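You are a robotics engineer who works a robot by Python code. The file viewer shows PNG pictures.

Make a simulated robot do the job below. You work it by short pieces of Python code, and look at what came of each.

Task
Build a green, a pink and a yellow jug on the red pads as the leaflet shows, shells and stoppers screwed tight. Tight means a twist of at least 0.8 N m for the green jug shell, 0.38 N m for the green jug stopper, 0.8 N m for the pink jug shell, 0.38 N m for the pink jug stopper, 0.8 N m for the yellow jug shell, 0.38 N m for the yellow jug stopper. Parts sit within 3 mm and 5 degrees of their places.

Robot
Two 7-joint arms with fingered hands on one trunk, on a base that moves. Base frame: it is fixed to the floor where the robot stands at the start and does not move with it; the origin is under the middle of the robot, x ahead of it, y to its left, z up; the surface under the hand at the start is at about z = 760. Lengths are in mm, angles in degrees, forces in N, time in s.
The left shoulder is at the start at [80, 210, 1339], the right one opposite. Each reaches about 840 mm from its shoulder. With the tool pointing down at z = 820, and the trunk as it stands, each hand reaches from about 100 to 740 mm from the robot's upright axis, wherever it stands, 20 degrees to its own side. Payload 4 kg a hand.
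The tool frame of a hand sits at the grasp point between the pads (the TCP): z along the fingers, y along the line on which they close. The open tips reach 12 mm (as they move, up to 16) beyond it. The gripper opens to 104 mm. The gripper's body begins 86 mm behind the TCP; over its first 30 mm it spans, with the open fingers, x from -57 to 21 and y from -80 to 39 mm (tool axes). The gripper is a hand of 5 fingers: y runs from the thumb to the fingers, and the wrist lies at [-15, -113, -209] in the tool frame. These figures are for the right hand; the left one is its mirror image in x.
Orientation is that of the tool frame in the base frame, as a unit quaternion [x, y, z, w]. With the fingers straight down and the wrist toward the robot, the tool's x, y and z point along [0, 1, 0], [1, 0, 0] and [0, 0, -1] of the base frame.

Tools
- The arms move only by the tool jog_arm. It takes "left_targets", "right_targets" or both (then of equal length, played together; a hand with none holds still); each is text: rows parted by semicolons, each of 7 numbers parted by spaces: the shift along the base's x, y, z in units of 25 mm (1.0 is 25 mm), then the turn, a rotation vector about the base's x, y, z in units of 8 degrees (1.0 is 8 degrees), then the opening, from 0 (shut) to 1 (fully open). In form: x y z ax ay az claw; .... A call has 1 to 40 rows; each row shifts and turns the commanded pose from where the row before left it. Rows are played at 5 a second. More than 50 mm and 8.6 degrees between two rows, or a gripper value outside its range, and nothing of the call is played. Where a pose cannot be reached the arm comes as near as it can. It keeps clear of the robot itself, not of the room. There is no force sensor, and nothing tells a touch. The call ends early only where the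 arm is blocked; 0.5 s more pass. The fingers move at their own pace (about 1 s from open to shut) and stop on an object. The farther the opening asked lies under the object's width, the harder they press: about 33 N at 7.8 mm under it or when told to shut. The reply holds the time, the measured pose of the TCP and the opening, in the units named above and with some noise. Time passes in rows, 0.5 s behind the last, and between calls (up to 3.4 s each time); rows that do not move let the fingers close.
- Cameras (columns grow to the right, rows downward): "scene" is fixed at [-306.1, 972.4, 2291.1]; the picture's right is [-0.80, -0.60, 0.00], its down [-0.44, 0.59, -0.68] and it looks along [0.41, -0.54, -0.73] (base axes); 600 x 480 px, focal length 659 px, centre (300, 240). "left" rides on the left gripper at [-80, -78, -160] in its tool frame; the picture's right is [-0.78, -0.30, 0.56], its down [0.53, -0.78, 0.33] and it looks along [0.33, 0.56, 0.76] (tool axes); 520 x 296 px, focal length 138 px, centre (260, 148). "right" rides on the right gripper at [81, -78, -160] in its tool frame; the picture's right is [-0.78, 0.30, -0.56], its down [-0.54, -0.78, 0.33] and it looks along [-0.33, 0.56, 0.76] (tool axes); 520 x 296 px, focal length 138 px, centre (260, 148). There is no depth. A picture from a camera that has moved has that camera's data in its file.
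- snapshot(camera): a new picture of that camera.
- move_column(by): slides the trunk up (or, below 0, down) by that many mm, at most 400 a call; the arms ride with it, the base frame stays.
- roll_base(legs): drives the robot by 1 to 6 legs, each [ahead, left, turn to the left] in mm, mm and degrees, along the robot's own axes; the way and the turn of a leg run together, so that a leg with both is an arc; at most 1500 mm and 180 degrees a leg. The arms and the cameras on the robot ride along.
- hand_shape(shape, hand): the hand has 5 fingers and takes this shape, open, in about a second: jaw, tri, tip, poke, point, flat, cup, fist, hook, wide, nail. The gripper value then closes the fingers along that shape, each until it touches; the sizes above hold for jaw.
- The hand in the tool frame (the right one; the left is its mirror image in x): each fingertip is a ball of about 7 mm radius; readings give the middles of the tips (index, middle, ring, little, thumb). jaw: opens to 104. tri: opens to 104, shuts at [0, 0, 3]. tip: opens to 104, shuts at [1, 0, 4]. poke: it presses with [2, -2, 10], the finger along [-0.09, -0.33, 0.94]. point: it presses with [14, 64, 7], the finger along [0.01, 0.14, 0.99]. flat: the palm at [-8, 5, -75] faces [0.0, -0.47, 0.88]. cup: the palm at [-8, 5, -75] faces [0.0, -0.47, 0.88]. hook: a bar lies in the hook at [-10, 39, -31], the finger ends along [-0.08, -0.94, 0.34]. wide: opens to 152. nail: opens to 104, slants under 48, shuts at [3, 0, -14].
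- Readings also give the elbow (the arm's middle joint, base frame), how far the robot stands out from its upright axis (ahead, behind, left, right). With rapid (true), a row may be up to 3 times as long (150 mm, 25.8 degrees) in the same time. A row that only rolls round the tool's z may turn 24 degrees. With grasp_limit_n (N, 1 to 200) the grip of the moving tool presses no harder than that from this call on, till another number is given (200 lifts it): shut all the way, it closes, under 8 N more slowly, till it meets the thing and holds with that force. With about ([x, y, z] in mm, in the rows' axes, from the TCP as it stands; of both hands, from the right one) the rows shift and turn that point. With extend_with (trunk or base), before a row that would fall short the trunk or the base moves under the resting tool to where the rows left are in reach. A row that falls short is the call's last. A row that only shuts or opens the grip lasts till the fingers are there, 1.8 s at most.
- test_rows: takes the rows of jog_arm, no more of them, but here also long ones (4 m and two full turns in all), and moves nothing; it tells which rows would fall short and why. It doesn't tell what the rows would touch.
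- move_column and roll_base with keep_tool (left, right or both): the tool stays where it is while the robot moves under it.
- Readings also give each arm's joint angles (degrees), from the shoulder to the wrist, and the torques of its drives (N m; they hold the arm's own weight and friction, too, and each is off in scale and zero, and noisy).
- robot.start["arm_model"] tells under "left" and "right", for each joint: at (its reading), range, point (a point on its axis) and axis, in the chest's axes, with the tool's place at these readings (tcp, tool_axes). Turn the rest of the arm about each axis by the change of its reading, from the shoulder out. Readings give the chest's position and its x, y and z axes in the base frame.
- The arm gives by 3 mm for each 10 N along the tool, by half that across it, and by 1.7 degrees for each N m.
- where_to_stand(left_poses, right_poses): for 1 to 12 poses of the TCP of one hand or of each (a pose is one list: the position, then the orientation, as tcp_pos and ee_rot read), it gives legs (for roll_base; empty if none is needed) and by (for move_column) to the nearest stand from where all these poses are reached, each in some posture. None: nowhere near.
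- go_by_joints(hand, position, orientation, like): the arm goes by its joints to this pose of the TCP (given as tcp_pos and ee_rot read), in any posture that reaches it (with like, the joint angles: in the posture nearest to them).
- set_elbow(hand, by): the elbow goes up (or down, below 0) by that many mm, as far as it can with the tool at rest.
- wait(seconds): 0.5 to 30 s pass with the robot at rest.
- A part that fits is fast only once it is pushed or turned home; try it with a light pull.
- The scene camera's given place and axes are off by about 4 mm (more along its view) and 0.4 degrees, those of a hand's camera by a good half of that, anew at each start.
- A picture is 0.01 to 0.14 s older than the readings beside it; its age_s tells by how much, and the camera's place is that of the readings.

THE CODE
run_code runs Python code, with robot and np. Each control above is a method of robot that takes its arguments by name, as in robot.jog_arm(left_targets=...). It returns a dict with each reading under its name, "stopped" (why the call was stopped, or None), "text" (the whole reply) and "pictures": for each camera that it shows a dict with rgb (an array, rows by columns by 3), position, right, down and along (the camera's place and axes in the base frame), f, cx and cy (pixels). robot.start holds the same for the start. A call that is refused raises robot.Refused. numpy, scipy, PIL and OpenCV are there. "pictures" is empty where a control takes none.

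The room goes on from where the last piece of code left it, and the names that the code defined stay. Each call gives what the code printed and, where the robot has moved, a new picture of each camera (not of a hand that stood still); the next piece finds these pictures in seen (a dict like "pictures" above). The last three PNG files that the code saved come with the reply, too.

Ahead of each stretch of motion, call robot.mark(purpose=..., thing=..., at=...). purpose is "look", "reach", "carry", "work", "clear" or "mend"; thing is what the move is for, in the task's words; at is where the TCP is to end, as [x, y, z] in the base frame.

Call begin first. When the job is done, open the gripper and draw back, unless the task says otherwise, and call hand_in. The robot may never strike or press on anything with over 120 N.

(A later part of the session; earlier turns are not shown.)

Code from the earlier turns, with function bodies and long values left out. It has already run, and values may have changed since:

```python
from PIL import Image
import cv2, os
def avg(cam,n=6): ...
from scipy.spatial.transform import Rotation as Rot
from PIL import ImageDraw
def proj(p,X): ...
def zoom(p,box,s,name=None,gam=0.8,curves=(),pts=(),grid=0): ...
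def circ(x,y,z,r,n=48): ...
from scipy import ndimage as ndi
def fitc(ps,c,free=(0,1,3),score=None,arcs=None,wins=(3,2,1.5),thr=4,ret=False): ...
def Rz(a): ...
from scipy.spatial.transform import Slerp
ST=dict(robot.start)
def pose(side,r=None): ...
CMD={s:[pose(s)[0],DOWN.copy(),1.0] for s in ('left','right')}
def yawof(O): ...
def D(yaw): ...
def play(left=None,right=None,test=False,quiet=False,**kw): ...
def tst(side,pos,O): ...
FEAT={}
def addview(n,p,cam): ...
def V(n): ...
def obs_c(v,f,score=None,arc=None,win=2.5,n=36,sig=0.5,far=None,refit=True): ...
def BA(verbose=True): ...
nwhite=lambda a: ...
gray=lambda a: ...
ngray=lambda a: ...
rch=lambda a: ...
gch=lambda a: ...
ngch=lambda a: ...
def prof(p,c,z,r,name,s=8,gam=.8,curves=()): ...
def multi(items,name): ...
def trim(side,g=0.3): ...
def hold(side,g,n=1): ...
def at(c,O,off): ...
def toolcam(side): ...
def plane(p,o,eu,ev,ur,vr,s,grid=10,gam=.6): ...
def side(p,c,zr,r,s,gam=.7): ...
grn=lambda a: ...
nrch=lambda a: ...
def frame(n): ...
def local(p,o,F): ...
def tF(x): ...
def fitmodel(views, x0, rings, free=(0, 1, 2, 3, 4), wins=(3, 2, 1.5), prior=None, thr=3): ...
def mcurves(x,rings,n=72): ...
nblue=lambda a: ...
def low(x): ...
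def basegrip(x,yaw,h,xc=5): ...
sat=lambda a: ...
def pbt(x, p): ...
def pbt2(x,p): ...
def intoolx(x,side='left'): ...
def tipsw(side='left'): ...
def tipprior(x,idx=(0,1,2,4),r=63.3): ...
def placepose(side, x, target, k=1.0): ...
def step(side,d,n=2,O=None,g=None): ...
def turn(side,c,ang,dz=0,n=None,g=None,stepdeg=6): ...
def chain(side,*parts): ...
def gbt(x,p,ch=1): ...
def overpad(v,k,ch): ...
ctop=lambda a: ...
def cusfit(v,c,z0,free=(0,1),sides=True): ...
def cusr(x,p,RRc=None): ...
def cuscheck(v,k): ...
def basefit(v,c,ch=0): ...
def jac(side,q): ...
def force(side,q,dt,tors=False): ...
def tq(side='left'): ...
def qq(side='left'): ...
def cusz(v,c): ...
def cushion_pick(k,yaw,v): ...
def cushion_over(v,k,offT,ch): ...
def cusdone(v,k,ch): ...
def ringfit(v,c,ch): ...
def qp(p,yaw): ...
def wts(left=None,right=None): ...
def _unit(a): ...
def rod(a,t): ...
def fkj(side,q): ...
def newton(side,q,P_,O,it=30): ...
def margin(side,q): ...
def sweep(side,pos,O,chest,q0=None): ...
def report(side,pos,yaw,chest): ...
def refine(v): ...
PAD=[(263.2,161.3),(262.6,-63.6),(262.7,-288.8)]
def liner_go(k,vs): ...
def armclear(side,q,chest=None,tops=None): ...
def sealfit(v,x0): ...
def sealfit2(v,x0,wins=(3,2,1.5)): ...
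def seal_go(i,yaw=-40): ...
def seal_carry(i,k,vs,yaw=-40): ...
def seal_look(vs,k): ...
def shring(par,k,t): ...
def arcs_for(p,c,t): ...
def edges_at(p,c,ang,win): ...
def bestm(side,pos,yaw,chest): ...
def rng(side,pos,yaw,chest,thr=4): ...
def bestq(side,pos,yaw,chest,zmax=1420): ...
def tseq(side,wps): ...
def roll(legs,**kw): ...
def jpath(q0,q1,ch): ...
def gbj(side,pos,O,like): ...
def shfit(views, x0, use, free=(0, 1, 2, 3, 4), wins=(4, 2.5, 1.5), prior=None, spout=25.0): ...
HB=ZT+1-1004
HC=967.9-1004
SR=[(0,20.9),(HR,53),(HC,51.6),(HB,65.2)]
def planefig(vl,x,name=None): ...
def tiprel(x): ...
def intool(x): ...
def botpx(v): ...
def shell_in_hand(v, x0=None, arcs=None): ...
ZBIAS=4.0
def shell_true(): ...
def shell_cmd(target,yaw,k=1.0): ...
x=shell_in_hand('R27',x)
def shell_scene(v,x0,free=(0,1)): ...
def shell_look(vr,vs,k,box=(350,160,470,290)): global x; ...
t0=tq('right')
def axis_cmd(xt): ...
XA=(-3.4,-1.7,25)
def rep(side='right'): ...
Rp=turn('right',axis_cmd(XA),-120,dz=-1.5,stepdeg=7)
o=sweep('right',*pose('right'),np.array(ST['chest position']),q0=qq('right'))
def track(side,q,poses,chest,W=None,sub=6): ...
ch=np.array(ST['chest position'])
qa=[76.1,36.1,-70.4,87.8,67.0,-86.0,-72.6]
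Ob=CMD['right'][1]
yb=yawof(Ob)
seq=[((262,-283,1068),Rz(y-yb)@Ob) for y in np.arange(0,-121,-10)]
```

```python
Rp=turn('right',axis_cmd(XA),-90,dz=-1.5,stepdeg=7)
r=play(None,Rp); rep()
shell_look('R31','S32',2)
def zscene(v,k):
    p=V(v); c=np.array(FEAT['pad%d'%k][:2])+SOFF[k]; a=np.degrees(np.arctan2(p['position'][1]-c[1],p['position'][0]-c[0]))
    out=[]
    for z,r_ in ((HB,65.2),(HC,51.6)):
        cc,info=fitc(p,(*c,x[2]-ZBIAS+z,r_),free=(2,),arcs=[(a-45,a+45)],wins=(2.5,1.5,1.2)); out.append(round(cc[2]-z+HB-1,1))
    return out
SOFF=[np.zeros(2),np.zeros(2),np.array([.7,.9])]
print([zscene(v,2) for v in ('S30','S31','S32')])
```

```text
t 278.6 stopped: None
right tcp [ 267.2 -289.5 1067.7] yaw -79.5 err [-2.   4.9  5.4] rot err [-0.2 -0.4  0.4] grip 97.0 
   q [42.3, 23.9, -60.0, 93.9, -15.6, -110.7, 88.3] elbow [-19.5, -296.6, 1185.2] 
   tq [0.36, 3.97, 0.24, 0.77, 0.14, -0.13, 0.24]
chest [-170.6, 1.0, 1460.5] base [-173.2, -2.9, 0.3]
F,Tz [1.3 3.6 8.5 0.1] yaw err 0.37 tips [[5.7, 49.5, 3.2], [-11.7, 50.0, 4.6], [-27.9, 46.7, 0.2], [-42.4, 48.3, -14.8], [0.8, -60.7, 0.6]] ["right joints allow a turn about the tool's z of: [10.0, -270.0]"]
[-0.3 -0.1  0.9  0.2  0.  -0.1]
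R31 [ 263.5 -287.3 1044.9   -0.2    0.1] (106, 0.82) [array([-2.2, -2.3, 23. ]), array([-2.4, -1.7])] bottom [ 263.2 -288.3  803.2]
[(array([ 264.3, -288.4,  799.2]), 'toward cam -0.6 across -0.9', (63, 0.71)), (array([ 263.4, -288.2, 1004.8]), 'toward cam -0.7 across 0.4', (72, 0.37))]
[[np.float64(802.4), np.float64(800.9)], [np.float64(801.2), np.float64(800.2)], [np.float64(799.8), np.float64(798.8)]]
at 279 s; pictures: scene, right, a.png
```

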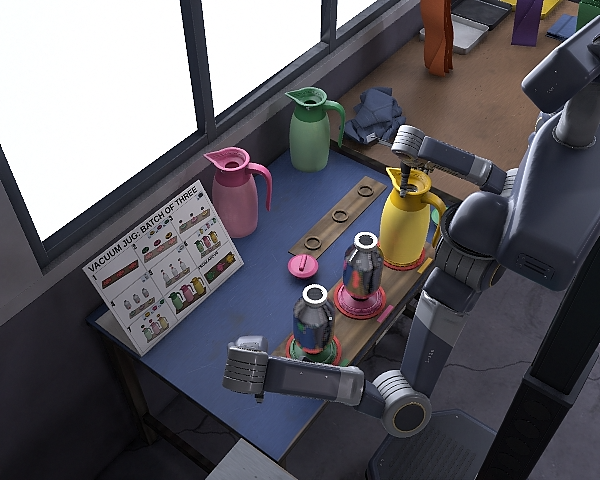

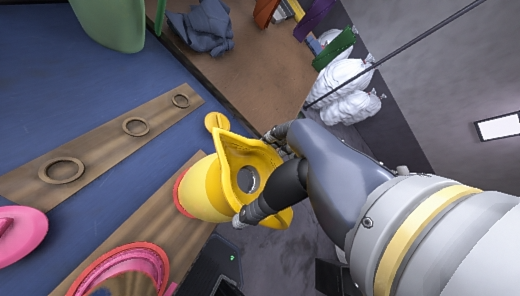

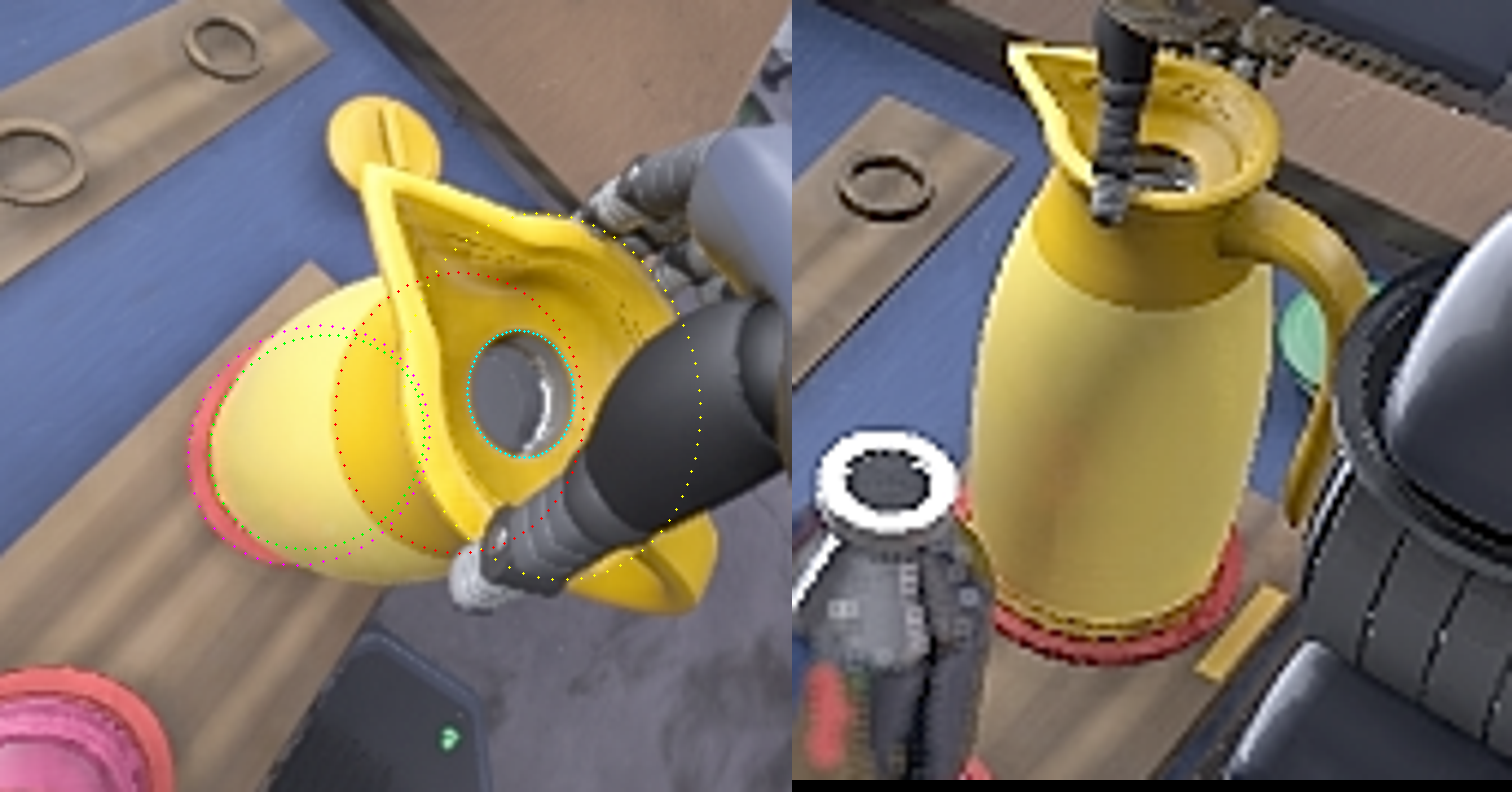

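```python
CMD['right'][0]=CMD['right'][0]+[-1.8,3.6,0]
JG=(-3.5,-1.5,0)
def roll_rows(side,ang,per=15):
    p,R,g=CMD[side]; n=int(np.ceil(abs(ang)/per))+1
    s=np.r_[0.5,np.ones(n-2),0.5]; s=np.cumsum(s)/s.sum()
    return [[p,Rz(ang*t)@R,g] for t in s]
def regrip(side,c,zrim,yaw,off=JG,depth=6.0,gopen=0.85,lift=23,unload=4.5):
    y0=yawof(CMD[side][1]); g=at((*c,zrim-depth),D(yaw),off)
    dy=(yaw-y0+90)%360-90
    return chain(side,lambda:step(side,(0,0,unload),1),lambda:hold(side,gopen,1),
        lambda:step(side,np.r_[(g-CMD[side][0])[:2]*.5,zrim-depth+lift-CMD[side][0][2]],3,O=D(y0)),
        lambda:roll_rows(side,dy),lambda:step(side,g-CMD[side][0],3))
Rp=regrip('right',PAD[2],1071.6,100)
tr=track('right',qq('right'),[(a[0],a[1]) for a in Rp],np.array(ST['chest position']))
for q,e in tr[::2]+tr[-1:]: print(np.round(q),np.round(e))
r=play(None,Rp,test=True)
```

```text
[  41.   25.  -60.   93.  -15. -111.   89.] [ -17. -299. 1184.]
[  42.   24.  -60.   95.  -16. -112.   89.] [ -19. -299. 1183.]
[  43.   24.  -61.   98.  -18. -113.   89.] [ -23. -298. 1182.]
[ 59.  16. -70. 107. -20. -98.  65.] [ -70. -285. 1170.]
[ 84.   3. -77. 112. -10. -79.  20.] [-111. -224. 1161.]
[ 90.   9. -74. 110.  19. -77. -15.] [-112. -252. 1164.]
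[ 85.  25. -71. 101.  48. -79. -39.] [-102. -333. 1186.]
[ 76.  38. -68.  88.  69. -86. -64.] [ -66. -388. 1220.]
[ 64.  48. -68.  75.  81. -96. -89.] [ -14. -415. 1255.]
[ 61.  50. -69.  71.  82. -98. -96.] [  -2. -415. 1261.]
[ 62.  48. -70.  70.  81. -97. -97.] [  -6. -412. 1256.]
[ 62.  48. -70.  70.  81. -97. -97.] [  -6. -412. 1256.]
21 rows; every row is in reach
right fingertips at the last pose, as now bent (base frame): [[245.0, -239.0, 1061.0], [261.0, -237.0, 1060.0], [279.0, -237.0, 1065.0], [293.0, -233.0, 1080.0], [270.0, -348.0, 1064.0]]
at 279 s; pictures: scene
```

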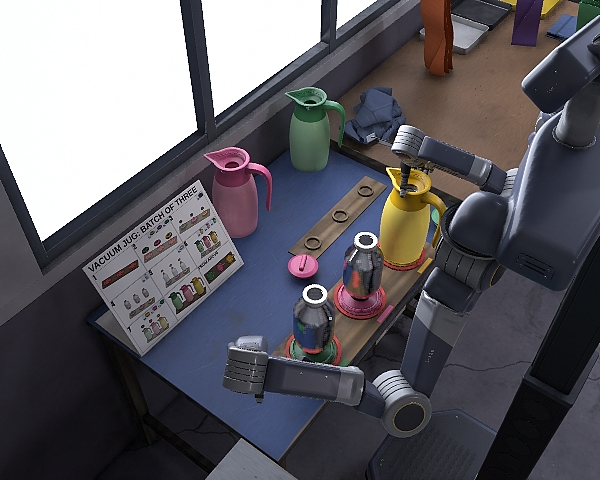

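```python
r=play(None,Rp); t0=tq('right')
uR2=[(0,20.9,(0,360)),(HC,51.6,(45,115)),(HB,65.2,(50,115))]
XT=[np.array([-3.5,-1.5,21]),np.array([0.,0])]
def shell_look(vr,vs,k,box=None,arcs=None):
    global x
    addview(vr,avg('right',4),'right'); addview(vs,avg('scene',8),'scene')
    P_,O_=pose('right'); a=np.degrees(np.arctan2(*(V(vr)['position'][:2]-PAD[k])[::-1]))
    obs_c(vr,'pad%d'%k,rch,arc=(a-60,a+60),n=50)
    for j in range(3):
        uv=proj(V(vr),FEAT['pad%d'%j][:3])
        if abs(j-k)==1 and 0<uv[0]<230 and 0<uv[1]<296:
            b=np.degrees(np.arctan2(*(V(vr)['position'][:2]-PAD[j])[::-1])); obs_c(vr,'pad%d'%j,rch,arc=(b-70,b+70),n=40)
    refine(vr); x=shell_in_hand(vr,arcs=arcs); print(shell_scene(vs,x), zscene(vs,k))
    u=proj(V(vs),np.r_[PAD[k],950]).astype(int); box=box or (u[0]-60,u[1]-65,u[0]+60,u[1]+65)
    multi([zoom(V(vr),(130,90,310,270),4.4,curves=mcurves(x,SR)+[circ(*FEAT['pad%d'%k],60)]),zoom(V(vs),box,6)],'a.png')
shell_look('R32','S33',2,arcs=uR2)
```

```text
t 283.9 stopped: None
right tcp [ 261.  -287.8 1064.4] yaw 100.0 err [ 2.   0.1 -1.2] rot err [ 0.1  0.1 -0. ] grip 129.5 
   q [62.2, 47.7, -69.4, 70.4, 80.5, -97.0, -97.3] elbow [-8.9, -411.7, 1252.7] 
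   tq [0.25, 9.68, 2.68, 2.85, 0.8, 0.05, 0.12]
chest [-170.2, 1.0, 1461.5] base [-173.2, -2.9, 0.3]
R32 [ 261.5 -288.7 1046.9    0.    -0.3] (99, 0.81) [array([-0.4, -1. , 17.5]), array([0.4, 0.1])] bottom [ 262.6 -288.6  805.2]
[(array([ 263.2, -287.5,  801.2]), 'toward cam 0.7 across -1.0', (61, 0.71)), (array([ 262.5, -286.3, 1006.8]), 'toward cam 1.8 across -1.7', (72, 0.35))] [np.float64(799.8), np.float64(798.8)]
at 284 s; pictures: scene, right, a.png
```

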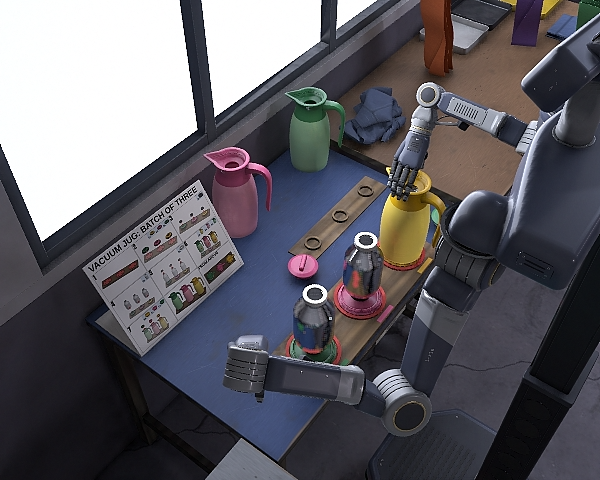

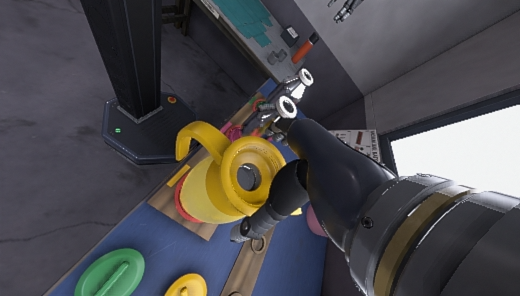

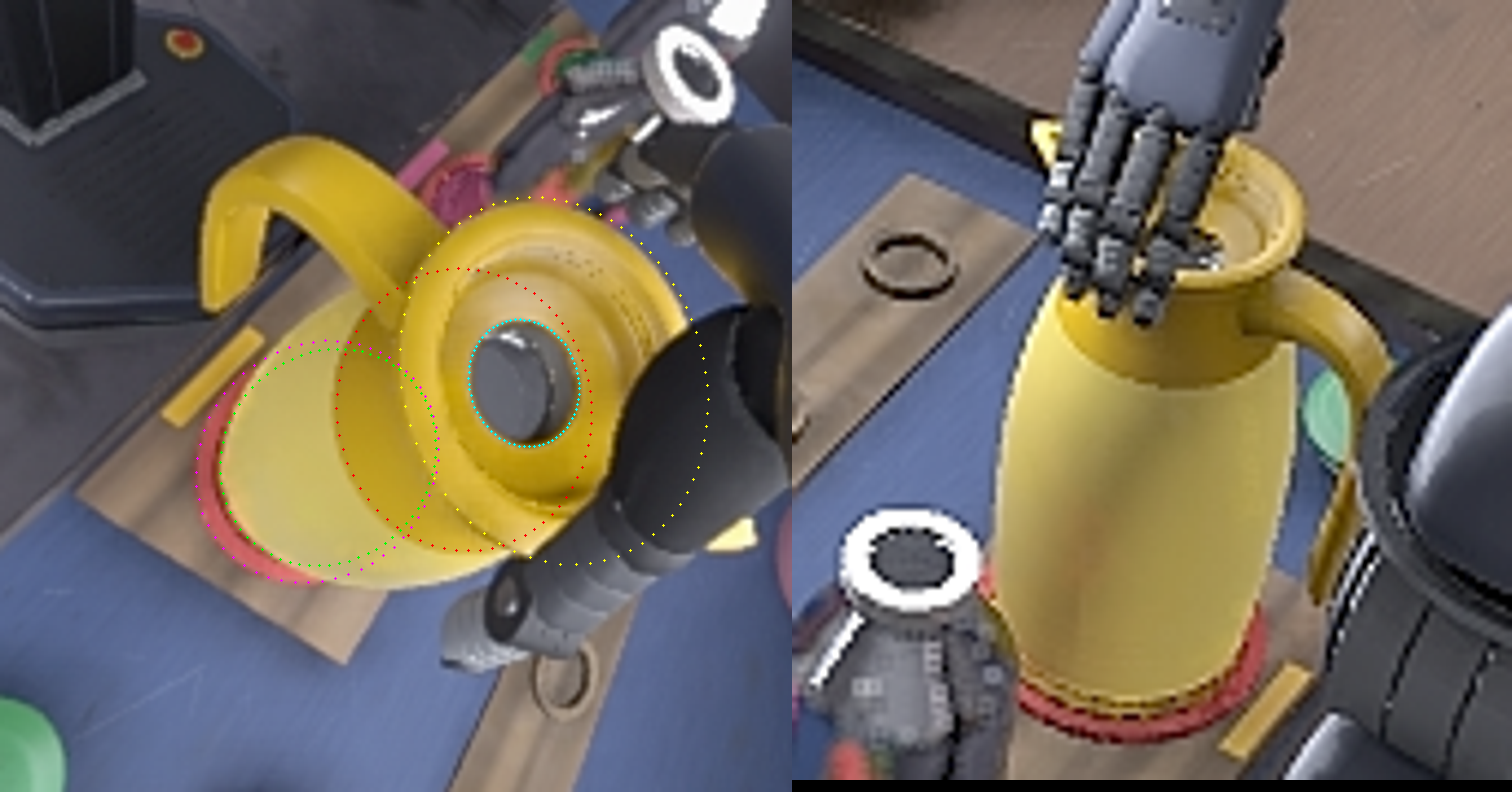

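```python
def stroke(side,c,ang,dz,press=4.5,g=0.58,lim=22,stepdeg=7.5,close=True):
    parts=[]
    if close: parts+=[lambda:hold(side,g,1),lambda:step(side,(0,0,-press),1)]
    def tn():
        p,R,g0=CMD[side]; cc=np.array([c[0],c[1],0.]); n=int(np.ceil(abs(ang)/stepdeg))+1
        s=np.r_[0.5,np.ones(n-2),0.5]; s=np.cumsum(s)/s.sum()
        return [[cc+Rz(ang*t)@(p-cc)+[0,0,dz*t],Rz(ang*t)@R,g0] for t in s]
    r=play(**{side:chain(side,*parts,tn)},grasp_limit_n=lim); rep(side); return r
r=stroke('right',np.array(PAD[2])-[.7,0],-180,-3.0)
shell_look('R33','S34',2,arcs=uR2)
```

```text
t 290.2 stopped: None
right tcp [ 264.8 -287.4 1062.8] yaw -80.1 err [-0.2  2.3  4.7] rot err [-0.1 -0.5 -0.1] grip 99.5 
   q [45.6, 21.1, -64.0, 95.7, -19.0, -108.2, 91.0] elbow [-35.2, -293.5, 1178.4] 
   tq [1.08, 4.04, -0.01, 1.77, -0.3, 0.24, 0.16]
chest [-172.0, 0.5, 1462.1] base [-173.2, -2.9, 0.3]
F,Tz [-0.5  1.6  4.6  0. ] yaw err -0.13 tips [[6.2, 56.2, 3.4], [-12.3, 53.6, 3.5], [-27.2, 47.8, -0.3], [-43.4, 48.8, -14.7], [-0.5, -58.8, 1.6]] ["right joints allow a turn about the tool's z of: [10.0, -30.0]"]
R33 [ 264.  -288.1 1042.2   -0.1    0.3] (98, 0.87) [array([-1. ,  0.5, 20.6]), array([0.8, 0.1])] bottom [ 262.6 -288.3  800.5]
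[(array([ 266.5, -282.2,  796.5]), 'toward cam 4.0 across -6.0', (66, 1.66)), (array([ 263.9, -289.1, 1002.1]), 'toward cam -0.9 across 0.3', (72, 0.64))] [np.float64(798.6), np.float64(797.2)]
at 290 s; pictures: scene, right, a.png
```

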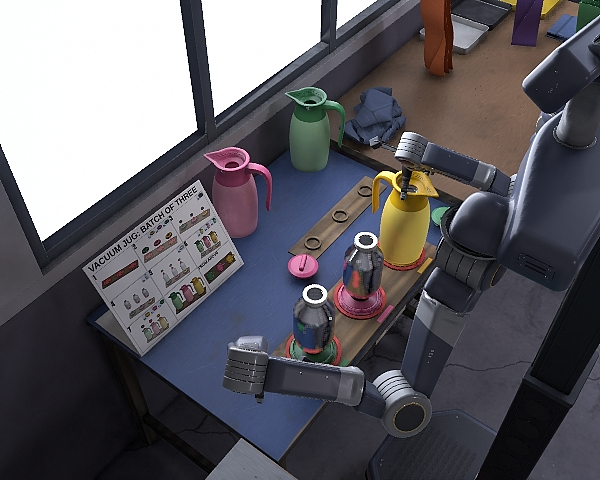

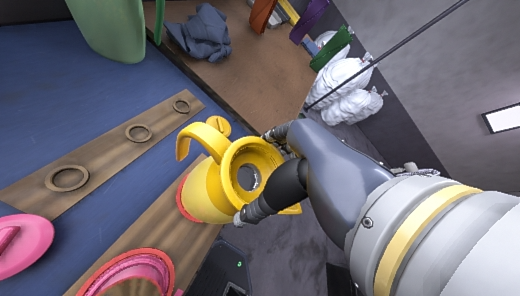

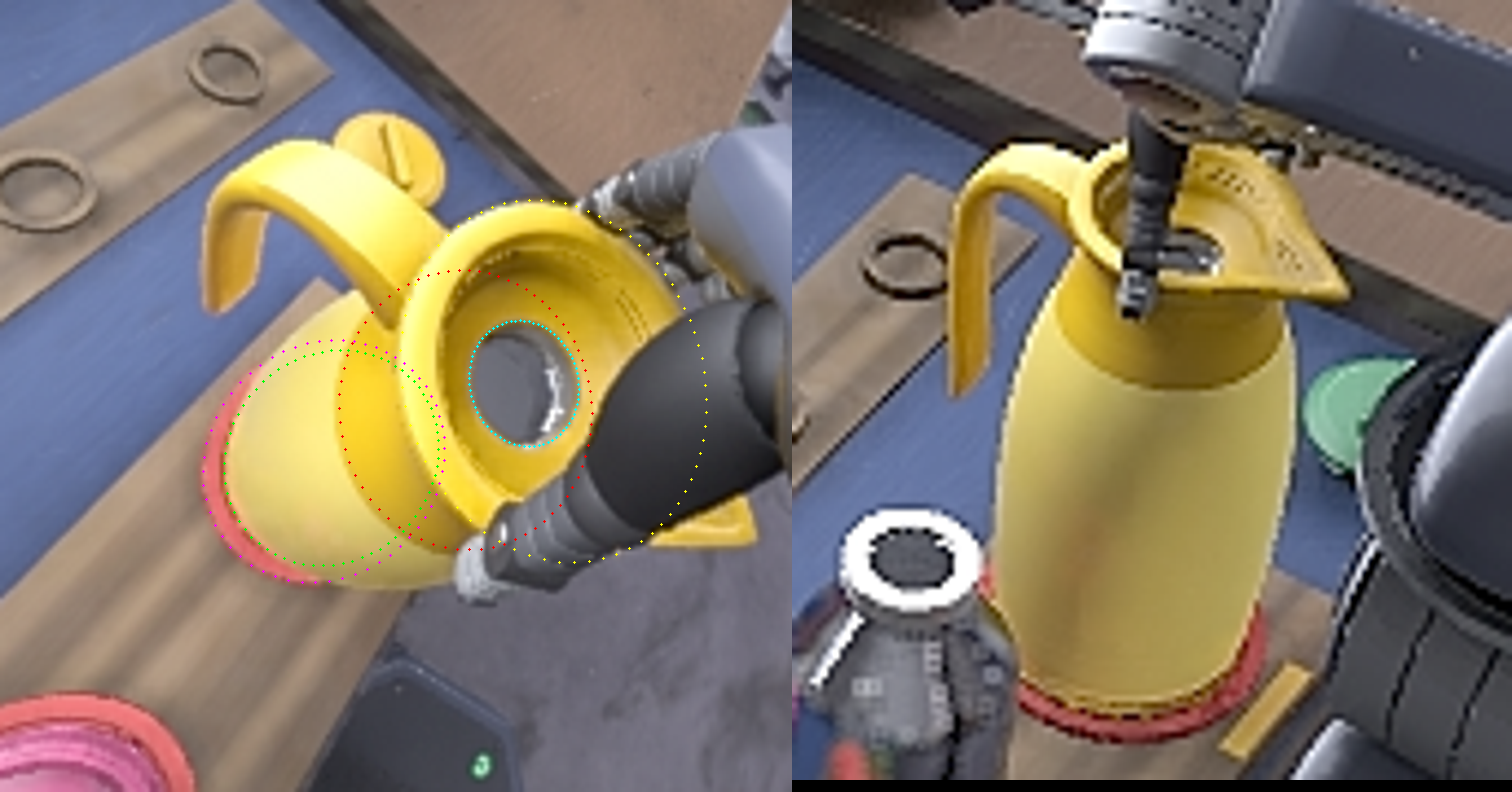

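```python
def unwrap(v,k,r_=65.2,zr=(775,820),half=55,s=8):
    p=V(v); c=np.array(FEAT['pad%d'%k][:2])+SOFF[k]; a=np.arctan2(p['position'][1]-c[1],p['position'][0]-c[0])
    an=a+np.radians(np.linspace(-half,half,220)); zs=np.arange(zr[1],zr[0],-1/s)
    X=np.stack([np.broadcast_to(c[0]+r_*np.cos(an),(len(zs),220)),np.broadcast_to(c[1]+r_*np.sin(an),(len(zs),220)),np.broadcast_to(zs[:,None],(len(zs),220))],-1)
    uv=proj(p,X).astype(np.float32)-.5
    return cv2.remap(p['rgb'],uv[...,0],uv[...,1],cv2.INTER_CUBIC),zs
ims=[]
for v in ('S28','S30','S31','S32','S33','S34'):
    a,zs=unwrap(v,2); im=Image.fromarray(a); d=ImageDraw.Draw(im,'RGBA')
    for z in range(780,820,5): r_=(820-z)*8; d.line([(0,r_),(220,r_)],fill=(255,255,255,50)); d.text((1,r_),str(z),fill=(0,0,255,255))
    ims.append(im)
    pr=a[:,60:190].astype(float).mean(1).mean(1); g=-np.gradient(ndi.gaussian_filter1d(pr,3)); m=(zs>793)&(zs<808); print(v,zs[m][np.argmax(g[m])])
multi(ims,'a.png')
```

```text
S28 804.125
S30 803.25
S31 802.25
S32 801.125
S33 801.125
S34 799.75
at 290 s; pictures: a.png
```

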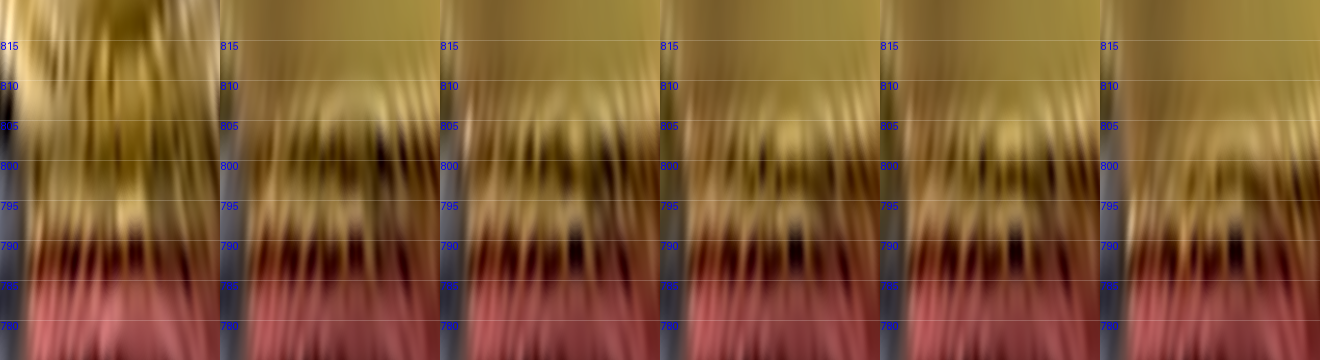

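```python
def yawerr(side='right'):
    P_,O_=pose(side); return np.degrees(Rot.from_matrix(O_@CMD[side][1].T).as_rotvec())[2]
def turn_rows(side,c,ang,dz,stepdeg=7.5):
    return turn(side,c,ang,dz=dz,stepdeg=stepdeg)
def stroke_watch(side,c,total,pitch=4,chunk=45,g=0.58,lim=22,press=4.5,thr=1.2,close=True,stepdeg=7.5):
    done=0
    while done<total-1e-6:
        a=min(chunk,total-done); parts=[]
        if close and done==0: parts=[lambda:hold(side,g,1),lambda:step(side,(0,0,-press),1)]
        r=play(**{side:chain(side,*parts,lambda:turn_rows(side,c,-a,-pitch*a/360,stepdeg))},grasp_limit_n=lim,quiet=True); done+=a
        P_,O_=pose(side)
        print(done,'yaw %.1f err %.2f'%(yawof(O_),yawerr(side)),'pos err',np.round(P_-CMD[side][0],1),'z',P_[2],'tq',ST[side+'_joint torques'],'F',np.round(force(side,qq(side),tq(side)-t0,True)[0],2),'grip',ST[side+'_grip_width'])
        if r['stopped'] or 'out of reach' in r['text'] or yawerr(side)>thr: break
    return done
r=play(None,regrip('right',np.array(PAD[2])-[1,0],1070.2,100)); t0=tq('right')
dn=stroke_watch('right',np.array(PAD[2])-[.7,0],180)
shell_look('R34','S35',2)
```

```text
t 295.9 stopped: None
right tcp [ 259.5 -289.7 1063.4] yaw 99.9 err [ 1.5 -1.8 -0.8] rot err [-0.   0.5 -0.1] grip 129.4 
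   q [62.5, 47.3, -69.3, 70.6, 79.9, -97.3, -97.4] elbow [-5.4, -410.6, 1252.4] 
   tq [0.37, 9.18, 2.49, 2.83, 0.82, 0.04, 0.11]
chest [-169.6, -0.8, 1461.6] base [-173.2, -2.9, 0.3]
45 yaw 55.2 err 0.20 pos err [-0.4  0.8  4.2] z 1063.4 tq [0.59, 5.17, 0.97, 1.81, 0.14, 0.61, 0.08] F [-3.9 -2.1  8.6  0.1] grip 101.3
90 yaw 10.1 err 0.07 pos err [-1.2  0.7  4. ] z 1062.7 tq [0.42, 1.18, -0.64, 2.41, -0.15, 0.51, 0.13] F [-5.2 -2.1  6.1  0. ] grip 100.7
135 yaw -34.7 err 0.28 pos err [0.2 1.5 4.6] z 1062.8 tq [0.81, 0.69, -0.86, 2.18, -0.34, 0.36, 0.15] F [-0.3 -2.1  0.2 -0. ] grip 100.7
180 yaw -79.7 err 0.33 pos err [0.1 2.1 5.1] z 1062.8 tq [0.5, 4.87, 0.73, 1.12, -0.07, 0.1, 0.24] F [-0.8  1.9  5.4  0.1] grip 100.9
R34 [ 265.3 -287.6 1041.3   -0.     0.6] (104, 0.78) [array([-1.1, -0.5, 21.5]), array([1.4, 0.8])] bottom [ 262.7 -287.7  799.6]
[(array([ 266.5, -280.7,  795.6]), 'toward cam 4.9 across -6.3', (69, 1.22)), (array([ 263.2, -288.2, 1001.2]), 'toward cam 0.1 across 1.8', (72, 0.37))] [np.float64(790.0), np.float64(795.1)]
at 303 s; pictures: scene, a.png
```

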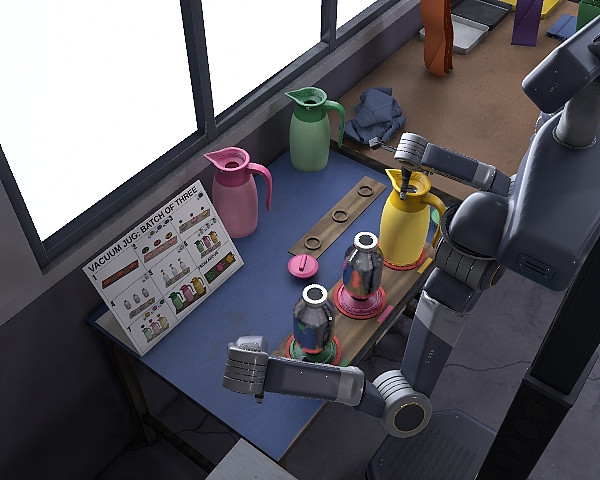

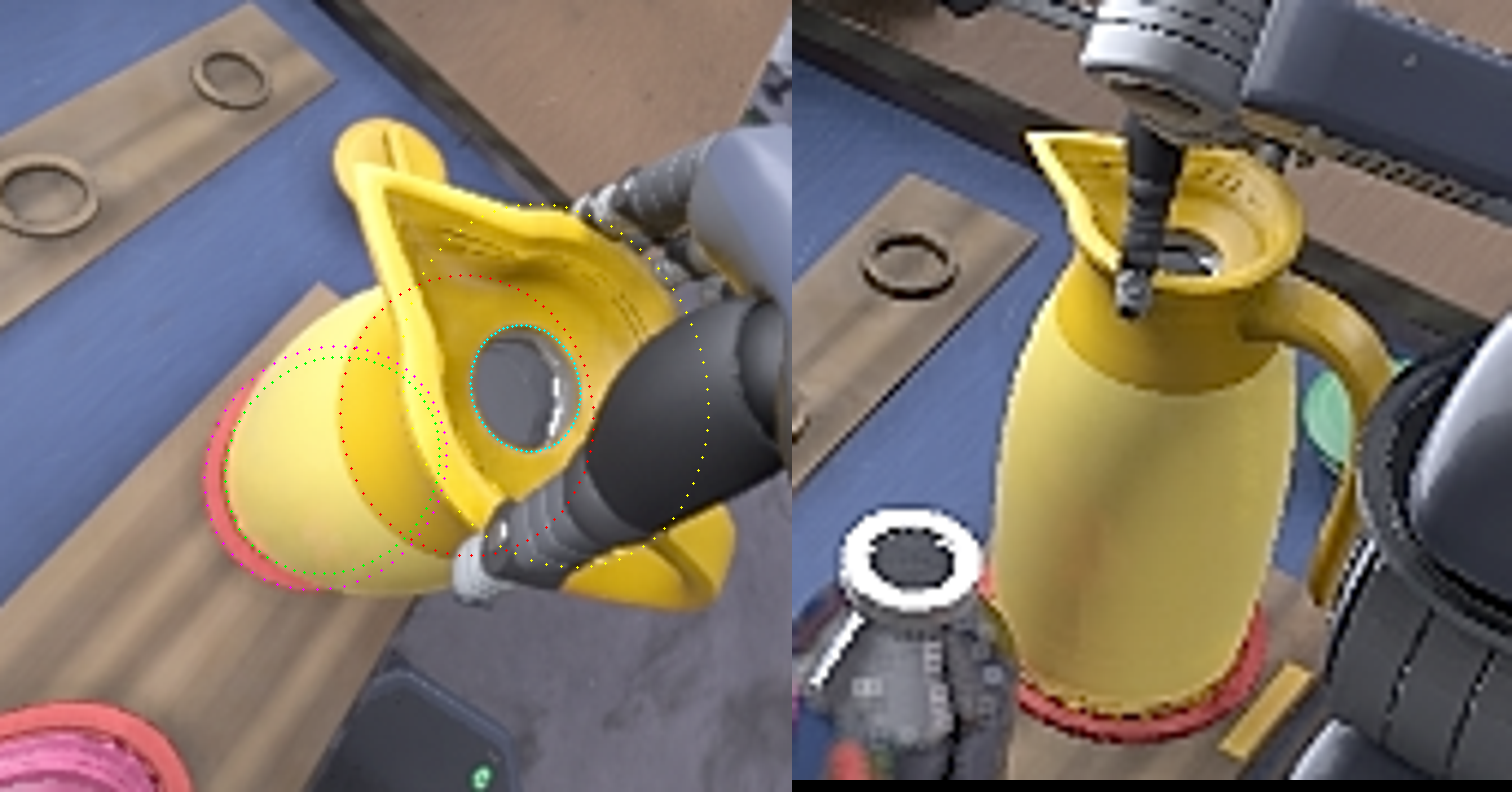

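```python
def gapfig(vs,k,name='b.png'):
    ims=[]
    for v in vs:
        a,zs=unwrap(v,k); im=Image.fromarray(a); d=ImageDraw.Draw(im,'RGBA')
        for z in range(780,820,5): r_=(820-z)*8; d.line([(0,r_),(220,r_)],fill=(255,255,255,50)); d.text((1,r_),str(z),fill=(0,0,255,255))
        ims.append(im)
    multi(ims,name)
r=play(None,regrip('right',np.array(PAD[2])-[.5,-.5],1068.2,100)); t0=tq('right')
dn=stroke_watch('right',np.array(PAD[2])-[.3,0],180,chunk=30)
shell_look('R35','S36',2,arcs=uR2); gapfig(('S30','S32','S34','S35','S36'),2)
```

```text
t 312.6 stopped: None
right tcp [ 258.7 -287.8 1060.5] yaw 99.9 err [ 0.2 -0.4 -1.7] rot err [-0.   0.1 -0.1] grip 122.6 
   q [65.3, 55.8, -84.1, 70.7, 92.7, -87.6, -97.1] elbow [-6.7, -442.4, 1291.6] 
   tq [0.64, 9.48, 3.0, 2.61, 0.8, 0.03, 0.21]
chest [-169.3, 0.3, 1461.5] base [-173.2, -2.9, 0.3]
30 yaw 70.1 err 0.08 pos err [-1.1 -0.1  4. ] z 1061.4 tq [0.01, 7.22, 0.9, 1.47, -0.07, 0.28, 0.18] F [-2.  -1.8  9.3  0.1] grip 98.2
60 yaw 40.3 err 0.31 pos err [0.1 1.  3.2] z 1060.2 tq [-0.3, 5.7, 1.56, 1.64, 0.13, 0.44, 0.22] F [-5.4 -2.8  9.   0.1] grip 102.9
90 yaw 10.1 err 0.14 pos err [-0.2  0.6  3.7] z 1060.4 tq [-0.25, 3.91, 0.67, 3.16, 0.12, 0.69, 0.24] F [-6.4 -2.9  4.8 -0.1] grip 104.3
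120 yaw -19.8 err 0.21 pos err [-0.4  1.4  2.3] z 1058.7 tq [0.83, 2.6, 0.58, 2.36, -0.42, 0.47, 0.27] F [-4.7 -0.8  3.4 -0. ] grip 103.8
150 yaw -49.5 err 0.50 pos err [-1.3  2.   2.4] z 1058.4 tq [-0.08, 2.22, 0.36, 2.69, -0.31, 0.22, 0.3] F [ 0.3 -2.4 -0.8  0.1] grip 103.7
180 yaw -79.6 err 0.44 pos err [0.6 1.8 1.5] z 1057.2 tq [1.12, 4.82, 0.18, 2.46, -0.67, 0.23, 0.33] F [-0.5  0.9  1.   0.1] grip 103.7
R35 [ 264.1 -287.6 1038.6   -0.2    0.3] (96, 0.86) [array([-2.8, -1.4, 18.6]), array([0.8, 0.1])] bottom [ 262.8 -288.4  796.9]
[(array([ 264.6, -285.2,  792.9]), 'toward cam 2.2 across -3.0', (66, 0.72)), (array([ 263.5, -288.9,  998.5]), 'toward cam -0.9 across 0.8', (72, 0.6))] [np.float64(790.5), np.float64(793.3)]
at 321 s; pictures: scene, right, a.png, b.png
```

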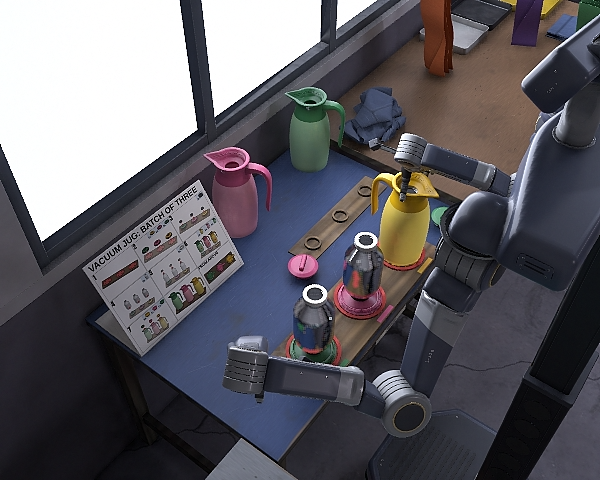

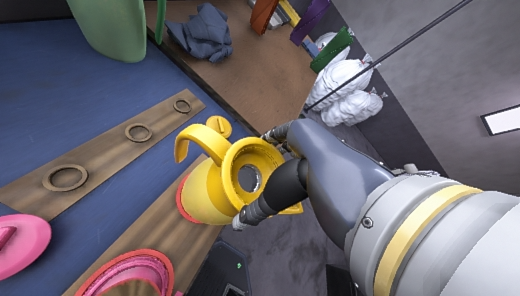

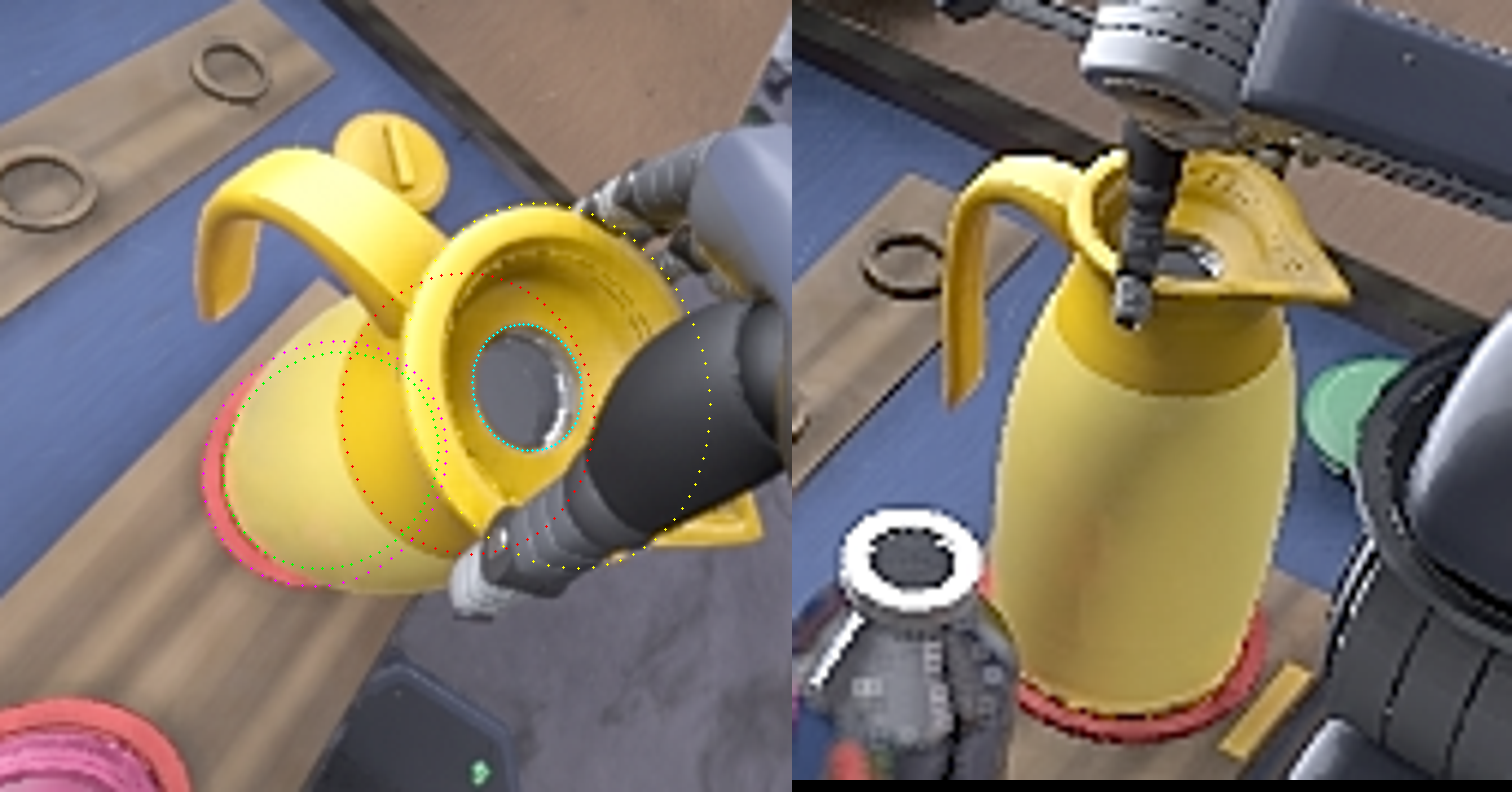

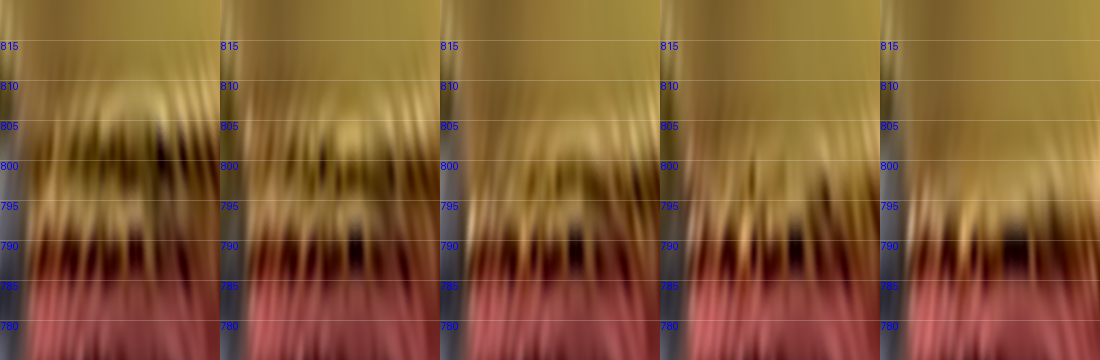

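```python
r=play(None,regrip('right',np.array(PAD[2])-[.5,-.5],1066.4,100,depth=5,unload=2)); t0=tq('right')
addview('R36a',avg('right',3),'right')
dn=stroke_watch('right',np.array(PAD[2])-[.3,0],180,chunk=30,lim=28,g=0.56,thr=1.0)
shell_look('R36','S37',2); gapfig(('S30','S32','S34','S35','S36','S37'),2)
```

```text
t 326.5 stopped: None
right tcp [ 257.5 -286.  1060.6] yaw 99.9 err [-1.   1.4 -0.8] rot err [ 0.1  0.4 -0.1] grip 129.5 
   q [65.5, 58.3, -88.0, 70.7, 96.6, -85.1, -97.1] elbow [-2.0, -449.3, 1305.5] 
   tq [0.63, 10.3, 3.16, 2.26, 0.83, 0.03, 0.16]
chest [-169.3, 0.1, 1461.9] base [-173.2, -2.9, 0.3]
30 yaw 70.3 err 0.30 pos err [-2.2 -1.3  5. ] z 1061.6 tq [-0.67, 5.6, 0.32, 1.28, 0.05, 0.55, 0.15] F [-3.5 -4.7 13.3  0.1] grip 94.8
60 yaw 40.1 err 0.10 pos err [-2.6  1.3  4.9] z 1061.1 tq [-0.36, 4.81, 0.48, 1.36, 0.02, 0.69, 0.13] F [-7.9 -4.7 13.   0. ] grip 95.0
90 yaw 10.1 err 0.14 pos err [-0.9  2.   5.2] z 1061.1 tq [-0.52, 3.66, 0.05, 1.71, -0.05, 0.4, 0.27] F [-7.7 -3.7  9.6  0. ] grip 100.0
120 yaw -19.7 err 0.30 pos err [-1.3  1.8  4.5] z 1060.1 tq [-0.52, 3.01, 0.72, 1.27, -0.13, 0.43, 0.24] F [-6.1 -1.8  6.4 -0.1] grip 100.7
150 yaw -50.0 err -0.01 pos err [-0.6  2.   4.2] z 1059.4 tq [1.12, 2.53, 0.23, 1.44, -0.45, 0.25, 0.21] F [-0.7 -1.   1.9  0.1] grip 100.8
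180 yaw -80.0 err -0.02 pos err [-0.5  2.4  4.6] z 1059.5 tq [0.55, 4.29, 0.56, 0.85, 0.21, 0.25, 0.25] F [-0.7  0.2  6.1  0.1] grip 100.6
R36 [ 264.2 -287.1 1037.7   -0.4    0.3] (102, 0.9) [array([-1.5, -1.1, 21.8]), array([ 0.6, -0. ])] bottom [ 263.1 -289.   796. ]
[(array([ 263.8, -286.1,  792. ]), 'toward cam 2.3 across -1.9', (64, 0.65)), (array([ 262.5, -287.5,  997.6]), 'toward cam 0.5 across 1.5', (72, 0.38))] [np.float64(789.9), np.float64(790.7)]
at 335 s; pictures: scene, right, a.png, b.png
```

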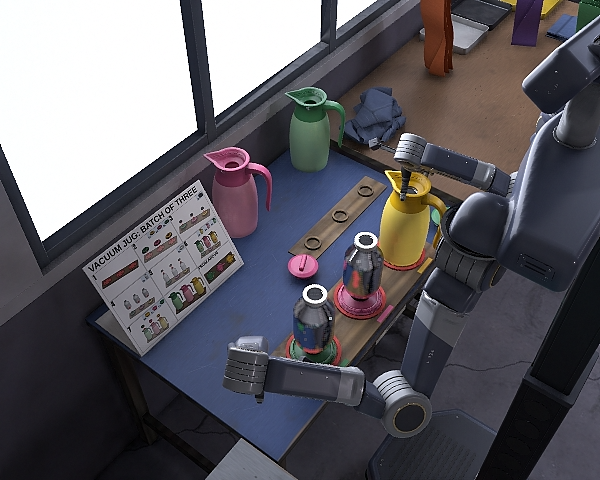

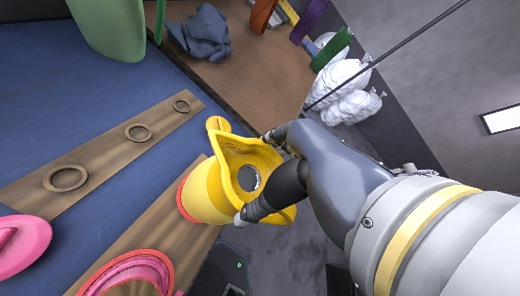

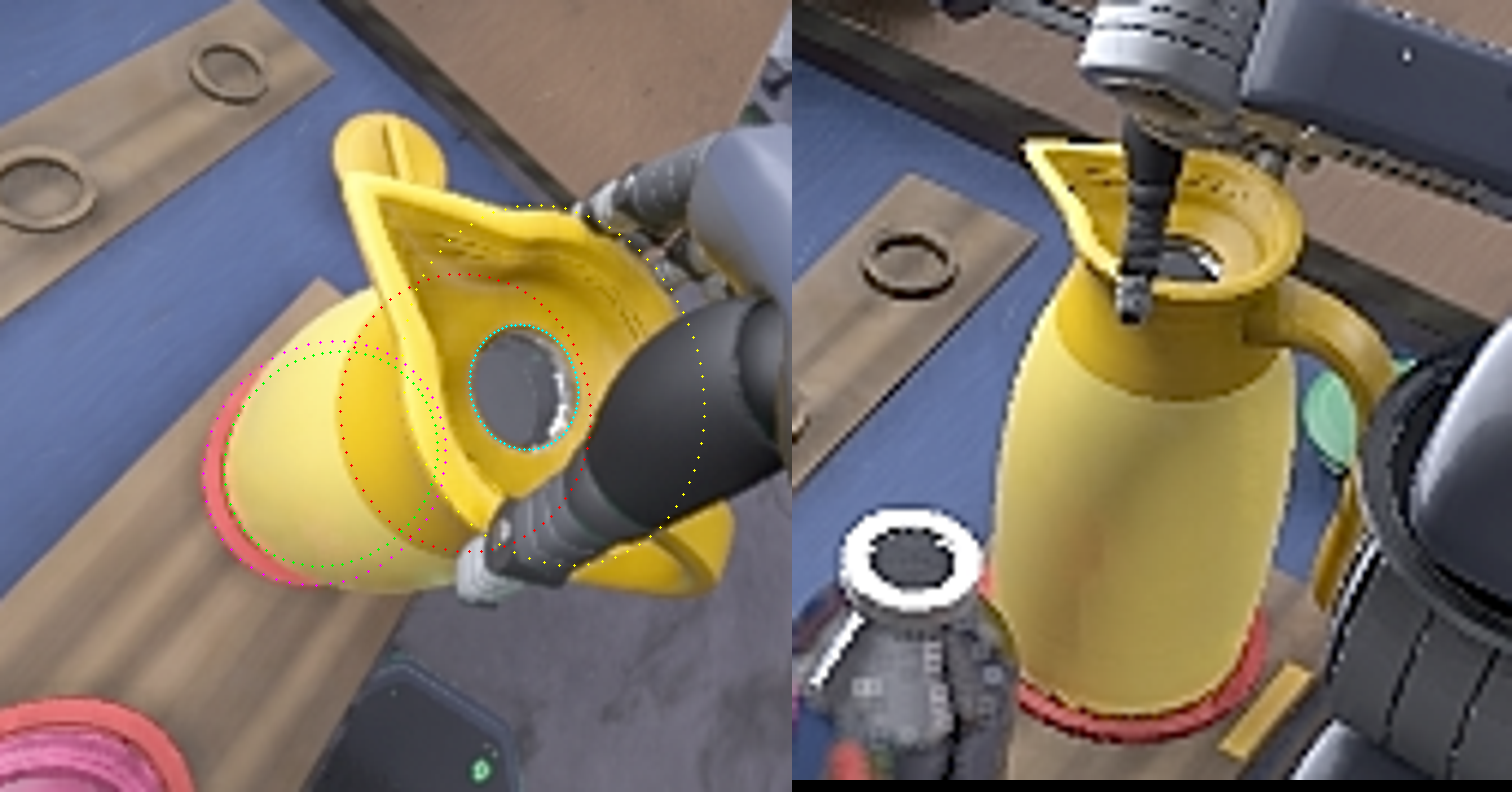

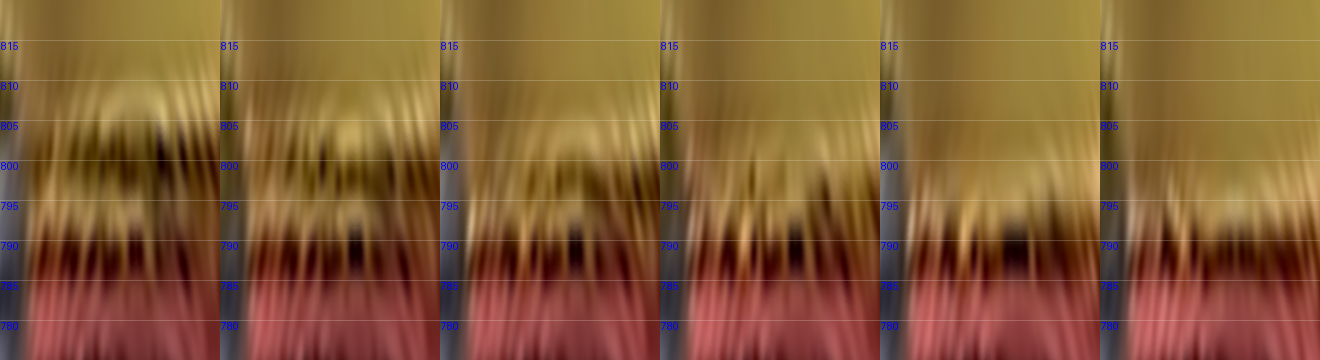

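```python
r=play(None,regrip('right',np.array(PAD[2])-[0,-.3],1064.2,100,depth=5.5,unload=4)); t0=tq('right')
addview('R37a',avg('right',3),'right')
dn=stroke_watch('right',np.array(PAD[2])-[.0,0],180,chunk=30,lim=28,g=0.56,thr=1.0)
shell_look('R37','S38',2,arcs=uR2); gapfig(('S30','S34','S35','S36','S37','S38'),2)
```

```text
t 340.5 stopped: None
right tcp [ 259.3 -286.4 1058. ] yaw 99.8 err [ 0.3  1.2 -0.7] rot err [ 0.2  0.5 -0.2] grip 130.6 
   q [65.0, 60.0, -90.6, 69.9, 99.1, -83.2, -97.7] elbow [-3.7, -455.1, 1311.9] 
   tq [0.74, 9.85, 3.19, 2.39, 0.82, 0.05, 0.2]
chest [-169.4, -0.0, 1461.6] base [-173.2, -2.9, 0.3]
30 yaw 70.1 err 0.08 pos err [-1.  -1.6  4.1] z 1058.0 tq [-1.12, 5.62, -0.31, 1.3, 0.01, 0.44, 0.17] F [-3.1 -5.  14.4  0.1] grip 99.7
60 yaw 40.2 err 0.20 pos err [-0.3  0.1  5.1] z 1058.6 tq [-0.54, 4.34, -0.45, 1.05, 0.05, 0.52, 0.22] F [-7.7 -5.5 15.7  0.1] grip 98.3
90 yaw 9.8 err -0.18 pos err [-1.9  0.9  5.6] z 1058.8 tq [-1.29, 4.06, 0.36, 1.7, 0.18, 0.63, 0.31] F [-8.9 -4.3 10.4 -0. ] grip 98.3
120 yaw -19.8 err 0.21 pos err [-1.4  2.   5.3] z 1058.2 tq [-0.7, 2.8, 0.29, 1.39, -0.04, 0.55, 0.33] F [-6.7 -2.4  7.3 -0. ] grip 100.4
150 yaw -49.9 err 0.13 pos err [-1.5  1.3  3.9] z 1056.4 tq [0.28, 1.82, -0.27, 1.08, 0.1, 0.39, 0.28] F [-1.8 -2.5  4.3  0. ] grip 99.8
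180 yaw -79.8 err 0.21 pos err [-1.3  2.1  4.3] z 1056.5 tq [-0.14, 4.12, -0.02, 0.78, 0.35, 0.56, 0.3] F [-2.  -0.7  7.1  0.1] grip 99.9
R37 [ 258.5 -294.9 1015.9    1.1   -0.8] (84, 1.02) [array([-7.9,  5.6, 40.6]), array([-0.8,  1.1])] bottom [ 262.  -290.3  774.2]
[(array([ 262.9, -292. ,  770.2]), 'toward cam -1.9 across -0.1', (67, 0.98)), (array([ 259.8, -303.6,  975.8]), 'toward cam -8.9 across 3.1', (28, 1.36))] [np.float64(773.6), np.float64(766.4)]
at 349 s; pictures: scene, right, a.png, b.png
```

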